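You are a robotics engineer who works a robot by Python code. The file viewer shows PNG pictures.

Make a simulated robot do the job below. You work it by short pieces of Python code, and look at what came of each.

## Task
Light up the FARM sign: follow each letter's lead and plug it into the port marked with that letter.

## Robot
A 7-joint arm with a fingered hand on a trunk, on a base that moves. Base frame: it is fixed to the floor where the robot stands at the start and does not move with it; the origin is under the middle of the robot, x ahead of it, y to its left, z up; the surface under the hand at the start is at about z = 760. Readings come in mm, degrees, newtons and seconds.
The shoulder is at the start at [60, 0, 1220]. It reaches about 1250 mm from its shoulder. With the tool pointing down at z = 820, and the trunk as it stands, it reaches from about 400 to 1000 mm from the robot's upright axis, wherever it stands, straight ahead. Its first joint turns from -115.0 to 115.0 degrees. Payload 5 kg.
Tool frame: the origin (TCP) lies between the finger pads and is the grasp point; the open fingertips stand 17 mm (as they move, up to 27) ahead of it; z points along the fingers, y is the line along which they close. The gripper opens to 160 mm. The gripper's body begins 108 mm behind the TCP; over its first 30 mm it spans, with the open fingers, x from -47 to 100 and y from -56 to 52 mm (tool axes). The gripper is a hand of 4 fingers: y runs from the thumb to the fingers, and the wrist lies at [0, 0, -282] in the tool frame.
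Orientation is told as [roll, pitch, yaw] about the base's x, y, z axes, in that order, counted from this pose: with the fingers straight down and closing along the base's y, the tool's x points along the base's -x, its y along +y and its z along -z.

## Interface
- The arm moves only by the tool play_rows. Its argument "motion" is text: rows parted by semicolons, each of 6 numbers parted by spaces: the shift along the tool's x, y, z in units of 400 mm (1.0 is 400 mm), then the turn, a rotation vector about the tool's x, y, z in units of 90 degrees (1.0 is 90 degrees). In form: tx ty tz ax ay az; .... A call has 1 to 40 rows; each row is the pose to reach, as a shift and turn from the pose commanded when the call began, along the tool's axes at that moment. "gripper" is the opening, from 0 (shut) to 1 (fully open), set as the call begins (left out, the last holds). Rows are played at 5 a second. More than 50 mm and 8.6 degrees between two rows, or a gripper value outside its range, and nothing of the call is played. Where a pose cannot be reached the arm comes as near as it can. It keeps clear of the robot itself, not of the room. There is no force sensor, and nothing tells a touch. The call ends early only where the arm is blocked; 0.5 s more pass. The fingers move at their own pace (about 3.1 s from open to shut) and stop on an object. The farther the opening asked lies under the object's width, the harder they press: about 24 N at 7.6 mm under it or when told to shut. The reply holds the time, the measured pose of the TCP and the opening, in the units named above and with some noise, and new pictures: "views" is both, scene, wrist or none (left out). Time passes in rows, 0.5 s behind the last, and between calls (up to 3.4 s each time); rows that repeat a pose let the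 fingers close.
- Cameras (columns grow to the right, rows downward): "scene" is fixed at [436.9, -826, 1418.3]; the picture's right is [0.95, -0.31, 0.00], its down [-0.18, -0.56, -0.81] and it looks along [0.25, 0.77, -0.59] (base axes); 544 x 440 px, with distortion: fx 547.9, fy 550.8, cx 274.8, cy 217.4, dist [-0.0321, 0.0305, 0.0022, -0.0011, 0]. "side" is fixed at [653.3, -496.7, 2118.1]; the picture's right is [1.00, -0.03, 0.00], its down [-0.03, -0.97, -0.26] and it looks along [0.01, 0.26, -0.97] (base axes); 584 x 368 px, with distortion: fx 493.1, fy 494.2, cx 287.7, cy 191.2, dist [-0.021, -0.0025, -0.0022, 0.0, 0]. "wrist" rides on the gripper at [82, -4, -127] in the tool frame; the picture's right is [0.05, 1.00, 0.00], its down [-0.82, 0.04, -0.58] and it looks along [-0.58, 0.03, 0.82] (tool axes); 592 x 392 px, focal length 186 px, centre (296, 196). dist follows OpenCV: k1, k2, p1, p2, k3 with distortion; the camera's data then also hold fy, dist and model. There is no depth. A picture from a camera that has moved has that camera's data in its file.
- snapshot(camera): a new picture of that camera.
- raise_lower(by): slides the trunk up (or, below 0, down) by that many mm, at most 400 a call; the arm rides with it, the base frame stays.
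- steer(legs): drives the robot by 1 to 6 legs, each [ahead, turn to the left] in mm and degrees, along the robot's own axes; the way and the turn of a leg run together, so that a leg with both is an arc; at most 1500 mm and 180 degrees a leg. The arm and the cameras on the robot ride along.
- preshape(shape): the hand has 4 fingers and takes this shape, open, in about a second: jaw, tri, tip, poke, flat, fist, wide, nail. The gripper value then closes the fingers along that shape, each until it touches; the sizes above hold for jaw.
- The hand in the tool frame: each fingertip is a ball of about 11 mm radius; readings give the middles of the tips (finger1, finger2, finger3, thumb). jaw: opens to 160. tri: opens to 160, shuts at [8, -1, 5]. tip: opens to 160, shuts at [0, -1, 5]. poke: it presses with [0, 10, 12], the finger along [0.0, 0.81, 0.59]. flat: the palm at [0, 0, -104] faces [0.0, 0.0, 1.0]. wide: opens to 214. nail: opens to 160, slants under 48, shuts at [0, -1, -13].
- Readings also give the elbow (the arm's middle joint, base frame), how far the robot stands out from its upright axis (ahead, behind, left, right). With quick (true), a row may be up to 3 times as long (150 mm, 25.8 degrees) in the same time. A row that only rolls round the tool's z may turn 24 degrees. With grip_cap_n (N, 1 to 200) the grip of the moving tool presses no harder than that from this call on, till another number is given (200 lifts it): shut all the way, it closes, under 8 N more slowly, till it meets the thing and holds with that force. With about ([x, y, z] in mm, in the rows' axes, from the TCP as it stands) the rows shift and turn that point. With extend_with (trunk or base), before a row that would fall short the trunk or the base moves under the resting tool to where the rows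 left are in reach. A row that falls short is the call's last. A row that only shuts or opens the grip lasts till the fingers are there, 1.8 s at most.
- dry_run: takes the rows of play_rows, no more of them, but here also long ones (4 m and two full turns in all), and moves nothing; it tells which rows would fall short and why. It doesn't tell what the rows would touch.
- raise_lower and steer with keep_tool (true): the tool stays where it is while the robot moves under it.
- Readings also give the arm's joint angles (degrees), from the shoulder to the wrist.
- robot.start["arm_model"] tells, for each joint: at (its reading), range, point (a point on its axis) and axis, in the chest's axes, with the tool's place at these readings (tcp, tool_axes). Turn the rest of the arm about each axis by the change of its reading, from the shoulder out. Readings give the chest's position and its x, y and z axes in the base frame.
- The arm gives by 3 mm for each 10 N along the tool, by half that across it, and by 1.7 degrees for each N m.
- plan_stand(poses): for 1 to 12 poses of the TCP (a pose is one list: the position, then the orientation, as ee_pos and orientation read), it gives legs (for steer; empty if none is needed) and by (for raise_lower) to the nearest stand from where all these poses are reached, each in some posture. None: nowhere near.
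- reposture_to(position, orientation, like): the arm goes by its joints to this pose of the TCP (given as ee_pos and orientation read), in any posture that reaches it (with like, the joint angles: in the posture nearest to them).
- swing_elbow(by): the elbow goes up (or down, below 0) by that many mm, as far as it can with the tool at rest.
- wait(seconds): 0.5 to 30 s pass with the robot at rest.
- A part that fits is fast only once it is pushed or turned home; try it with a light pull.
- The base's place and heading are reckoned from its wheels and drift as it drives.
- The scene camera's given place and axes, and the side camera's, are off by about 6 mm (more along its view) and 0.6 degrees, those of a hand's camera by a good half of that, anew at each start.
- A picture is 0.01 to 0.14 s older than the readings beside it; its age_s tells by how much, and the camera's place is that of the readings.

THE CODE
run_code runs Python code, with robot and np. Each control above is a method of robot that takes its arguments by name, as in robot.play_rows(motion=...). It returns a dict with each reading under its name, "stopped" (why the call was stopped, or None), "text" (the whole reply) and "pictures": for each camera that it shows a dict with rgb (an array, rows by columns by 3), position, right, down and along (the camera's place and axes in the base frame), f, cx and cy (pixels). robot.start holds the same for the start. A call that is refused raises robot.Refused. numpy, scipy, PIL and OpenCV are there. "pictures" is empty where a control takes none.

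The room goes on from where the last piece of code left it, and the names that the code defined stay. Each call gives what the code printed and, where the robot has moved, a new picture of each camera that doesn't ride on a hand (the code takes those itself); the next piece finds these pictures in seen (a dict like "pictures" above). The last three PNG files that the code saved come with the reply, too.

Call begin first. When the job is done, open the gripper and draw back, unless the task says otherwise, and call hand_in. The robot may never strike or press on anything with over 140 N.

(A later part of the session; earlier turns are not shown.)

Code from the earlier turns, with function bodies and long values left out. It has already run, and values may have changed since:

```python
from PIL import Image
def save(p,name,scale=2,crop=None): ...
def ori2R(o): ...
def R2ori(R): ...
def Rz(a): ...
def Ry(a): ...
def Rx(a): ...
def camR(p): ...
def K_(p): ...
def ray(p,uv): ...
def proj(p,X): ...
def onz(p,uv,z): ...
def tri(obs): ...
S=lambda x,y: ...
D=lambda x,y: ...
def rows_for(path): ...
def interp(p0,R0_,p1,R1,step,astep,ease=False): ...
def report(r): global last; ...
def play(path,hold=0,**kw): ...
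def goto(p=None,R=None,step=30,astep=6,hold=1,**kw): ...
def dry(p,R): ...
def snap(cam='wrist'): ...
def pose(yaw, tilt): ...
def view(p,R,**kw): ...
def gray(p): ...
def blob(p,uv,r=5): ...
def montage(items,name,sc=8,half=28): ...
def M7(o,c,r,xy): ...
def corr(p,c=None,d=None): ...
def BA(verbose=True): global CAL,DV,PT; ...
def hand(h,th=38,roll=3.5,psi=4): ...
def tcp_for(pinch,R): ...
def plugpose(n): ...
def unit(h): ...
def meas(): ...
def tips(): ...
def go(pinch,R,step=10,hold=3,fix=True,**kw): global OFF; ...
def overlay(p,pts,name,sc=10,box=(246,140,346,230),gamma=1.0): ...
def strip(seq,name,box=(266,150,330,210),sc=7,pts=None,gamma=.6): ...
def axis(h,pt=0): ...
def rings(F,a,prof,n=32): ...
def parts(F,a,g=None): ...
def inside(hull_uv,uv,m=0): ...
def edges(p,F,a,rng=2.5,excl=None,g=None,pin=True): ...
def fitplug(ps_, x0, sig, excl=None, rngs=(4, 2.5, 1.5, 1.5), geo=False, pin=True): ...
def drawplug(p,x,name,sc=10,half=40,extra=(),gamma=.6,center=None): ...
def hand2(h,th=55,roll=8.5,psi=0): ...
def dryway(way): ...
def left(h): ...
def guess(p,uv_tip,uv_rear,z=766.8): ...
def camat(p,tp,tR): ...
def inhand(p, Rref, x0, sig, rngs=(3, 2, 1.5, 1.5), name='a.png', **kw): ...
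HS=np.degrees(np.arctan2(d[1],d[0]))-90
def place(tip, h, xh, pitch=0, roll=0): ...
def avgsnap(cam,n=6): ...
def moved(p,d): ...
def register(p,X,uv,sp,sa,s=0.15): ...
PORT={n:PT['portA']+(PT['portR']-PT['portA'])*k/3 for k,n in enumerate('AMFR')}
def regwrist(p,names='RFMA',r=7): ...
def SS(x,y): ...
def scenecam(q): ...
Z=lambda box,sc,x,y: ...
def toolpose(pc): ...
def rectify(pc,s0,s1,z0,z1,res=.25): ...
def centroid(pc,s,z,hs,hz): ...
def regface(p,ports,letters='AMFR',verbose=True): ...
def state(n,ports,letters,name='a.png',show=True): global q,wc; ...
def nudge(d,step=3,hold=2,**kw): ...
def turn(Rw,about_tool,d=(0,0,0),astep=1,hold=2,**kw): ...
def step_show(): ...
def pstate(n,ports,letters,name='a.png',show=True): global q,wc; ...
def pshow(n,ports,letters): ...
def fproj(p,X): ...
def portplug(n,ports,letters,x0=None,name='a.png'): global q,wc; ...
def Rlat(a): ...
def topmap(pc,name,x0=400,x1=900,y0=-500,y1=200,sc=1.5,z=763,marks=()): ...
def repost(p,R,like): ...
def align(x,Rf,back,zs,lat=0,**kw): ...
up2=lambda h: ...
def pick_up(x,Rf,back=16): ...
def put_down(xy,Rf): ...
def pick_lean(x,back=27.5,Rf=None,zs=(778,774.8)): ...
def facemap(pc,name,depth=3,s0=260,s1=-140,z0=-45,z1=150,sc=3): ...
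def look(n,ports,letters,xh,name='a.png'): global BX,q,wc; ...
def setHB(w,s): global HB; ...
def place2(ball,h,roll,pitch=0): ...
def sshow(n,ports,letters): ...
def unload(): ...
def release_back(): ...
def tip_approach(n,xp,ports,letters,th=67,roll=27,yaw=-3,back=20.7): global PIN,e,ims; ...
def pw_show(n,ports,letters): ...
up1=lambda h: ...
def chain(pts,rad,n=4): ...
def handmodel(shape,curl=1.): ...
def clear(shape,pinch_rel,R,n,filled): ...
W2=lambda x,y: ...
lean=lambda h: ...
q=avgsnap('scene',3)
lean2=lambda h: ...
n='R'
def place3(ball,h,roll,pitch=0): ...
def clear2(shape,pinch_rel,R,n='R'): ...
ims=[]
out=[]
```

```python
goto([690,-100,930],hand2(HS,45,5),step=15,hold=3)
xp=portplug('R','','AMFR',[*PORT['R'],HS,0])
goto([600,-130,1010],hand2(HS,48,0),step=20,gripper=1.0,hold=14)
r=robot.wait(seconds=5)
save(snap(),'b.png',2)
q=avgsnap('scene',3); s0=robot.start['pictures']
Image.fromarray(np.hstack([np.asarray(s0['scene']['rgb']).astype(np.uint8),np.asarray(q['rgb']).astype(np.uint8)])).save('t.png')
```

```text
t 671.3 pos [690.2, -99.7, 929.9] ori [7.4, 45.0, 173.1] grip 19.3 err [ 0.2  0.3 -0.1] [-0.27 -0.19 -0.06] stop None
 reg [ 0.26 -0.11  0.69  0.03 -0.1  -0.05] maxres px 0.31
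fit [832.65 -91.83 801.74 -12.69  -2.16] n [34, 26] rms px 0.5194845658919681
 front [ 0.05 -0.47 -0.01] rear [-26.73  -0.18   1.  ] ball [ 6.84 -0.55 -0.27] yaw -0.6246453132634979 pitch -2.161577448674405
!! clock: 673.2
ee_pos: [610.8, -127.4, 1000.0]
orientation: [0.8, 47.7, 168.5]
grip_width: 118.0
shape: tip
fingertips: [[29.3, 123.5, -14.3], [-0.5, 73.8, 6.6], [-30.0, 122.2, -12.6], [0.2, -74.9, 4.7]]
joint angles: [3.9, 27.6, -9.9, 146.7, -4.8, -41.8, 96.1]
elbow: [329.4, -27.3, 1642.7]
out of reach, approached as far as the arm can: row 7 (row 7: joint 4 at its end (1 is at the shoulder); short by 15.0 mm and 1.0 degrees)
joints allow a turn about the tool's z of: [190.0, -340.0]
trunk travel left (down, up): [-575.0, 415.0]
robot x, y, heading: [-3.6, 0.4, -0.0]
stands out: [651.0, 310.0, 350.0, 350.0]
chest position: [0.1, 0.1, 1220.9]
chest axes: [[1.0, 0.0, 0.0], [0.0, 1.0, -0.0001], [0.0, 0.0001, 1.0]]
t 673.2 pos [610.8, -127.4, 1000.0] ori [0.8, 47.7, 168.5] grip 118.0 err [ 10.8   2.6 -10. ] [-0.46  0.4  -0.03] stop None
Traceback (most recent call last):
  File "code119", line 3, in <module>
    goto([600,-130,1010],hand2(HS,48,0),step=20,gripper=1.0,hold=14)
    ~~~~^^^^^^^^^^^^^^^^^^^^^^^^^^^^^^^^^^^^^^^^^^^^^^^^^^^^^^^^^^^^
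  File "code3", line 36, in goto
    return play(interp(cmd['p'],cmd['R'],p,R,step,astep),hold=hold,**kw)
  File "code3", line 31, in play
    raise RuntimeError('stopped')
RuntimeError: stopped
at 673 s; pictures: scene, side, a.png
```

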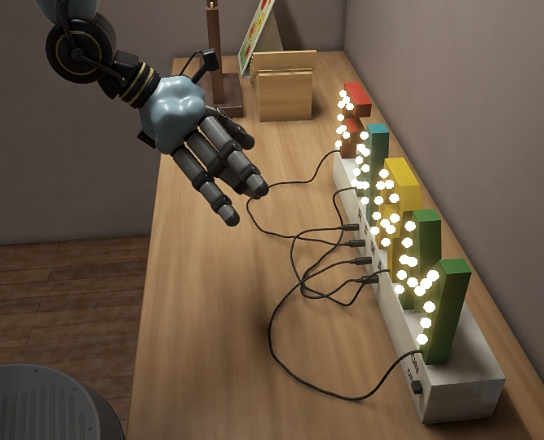

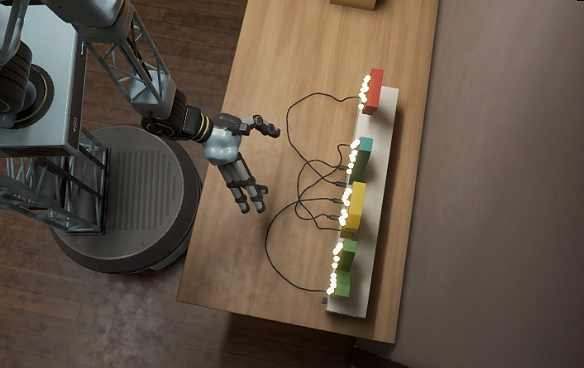

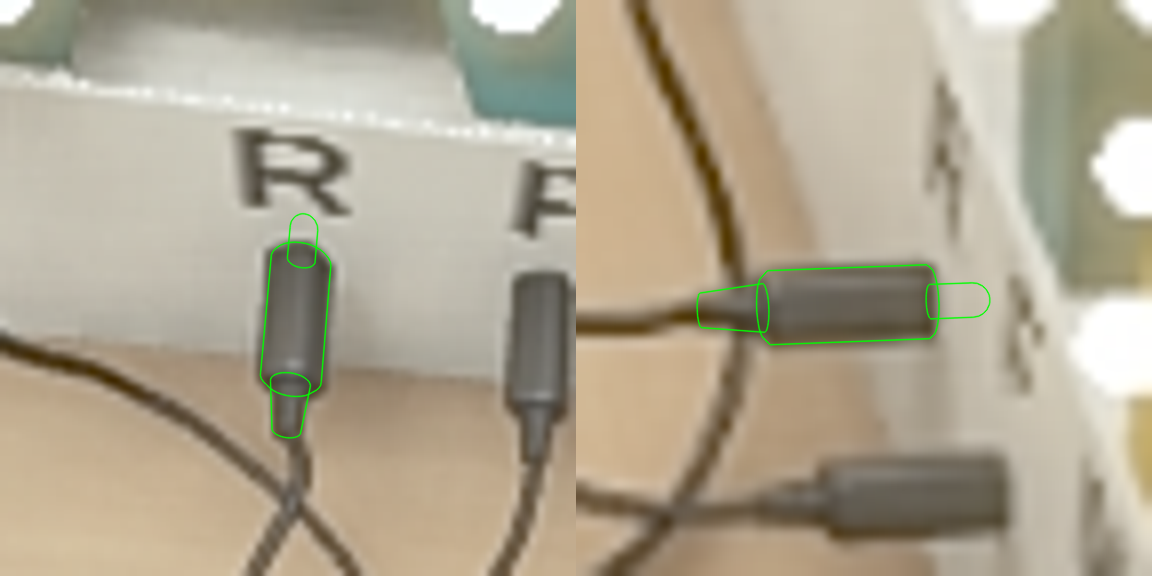

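```python
r=robot.wait(seconds=6); print(r['ee_pos'],r['grip_width'])
save(snap(),'b.png',2)
s0=robot.start['pictures']; print(list(s0))
q=avgsnap('scene',3)
Image.fromarray(np.hstack([np.asarray(s0['scene']['rgb']).astype(np.uint8),np.asarray(q['rgb']).astype(np.uint8)])).save('t.png')
if 'side' in s0:
    q=avgsnap('side',3); Image.fromarray(np.hstack([np.asarray(s0['side']['rgb']).astype(np.uint8),np.asarray(q['rgb']).astype(np.uint8)])).save('a.png')
```

```text
[611.0, -127.2, 999.8] 160.0
['scene', 'wrist', 'side']
at 680 s; pictures: scene, side, b.png, t.png, a.png
```

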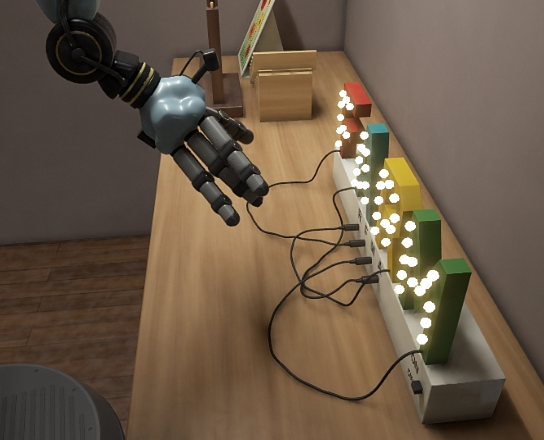

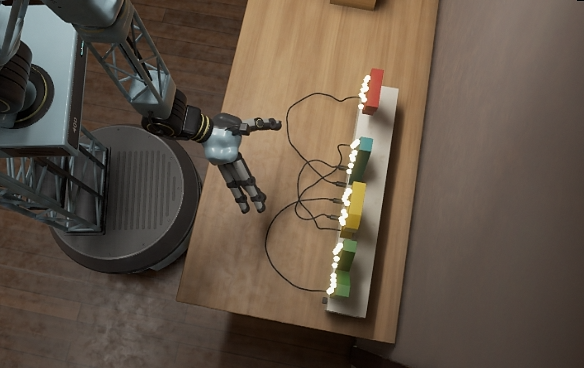

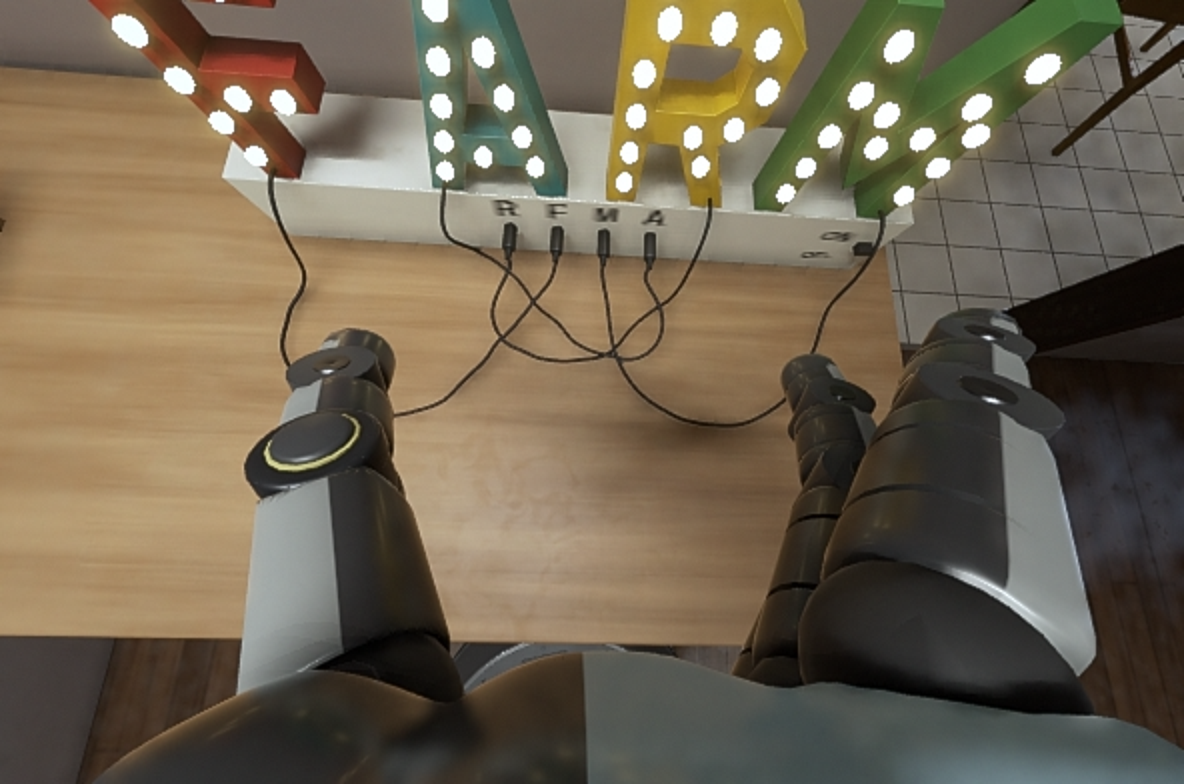

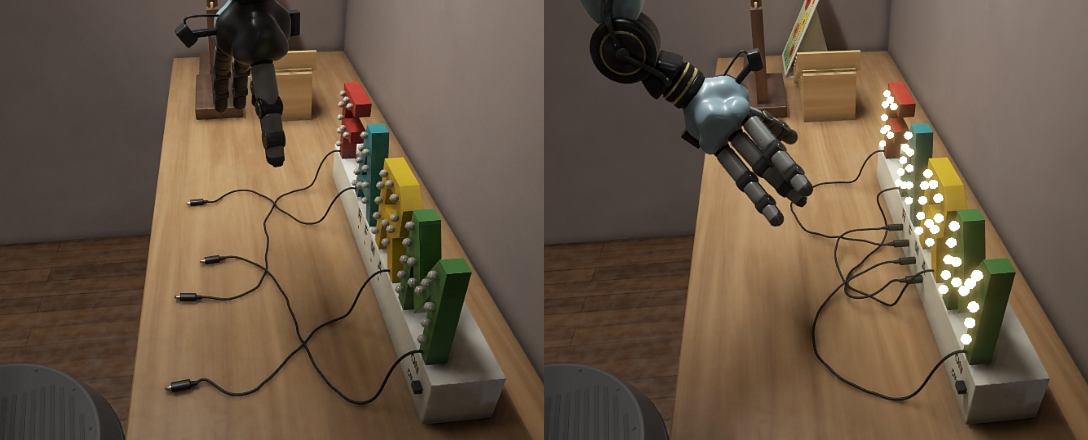

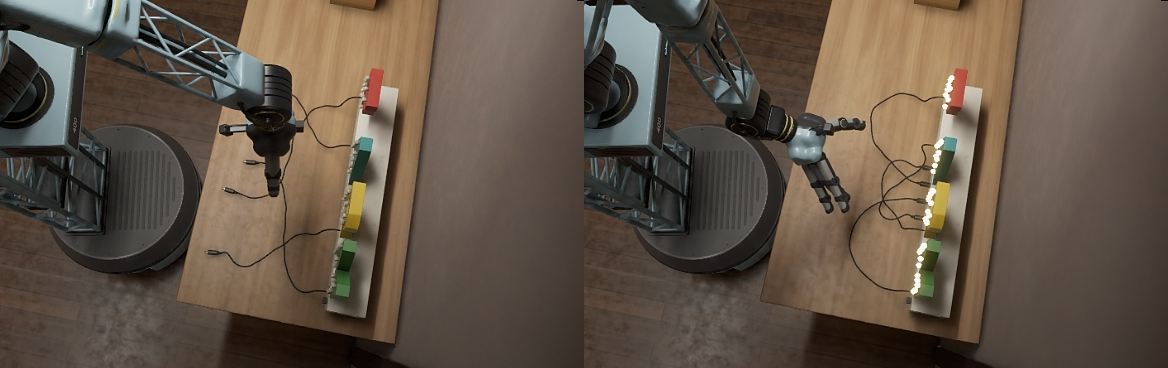

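Request:
hand_in()

```text
Handed in.
```

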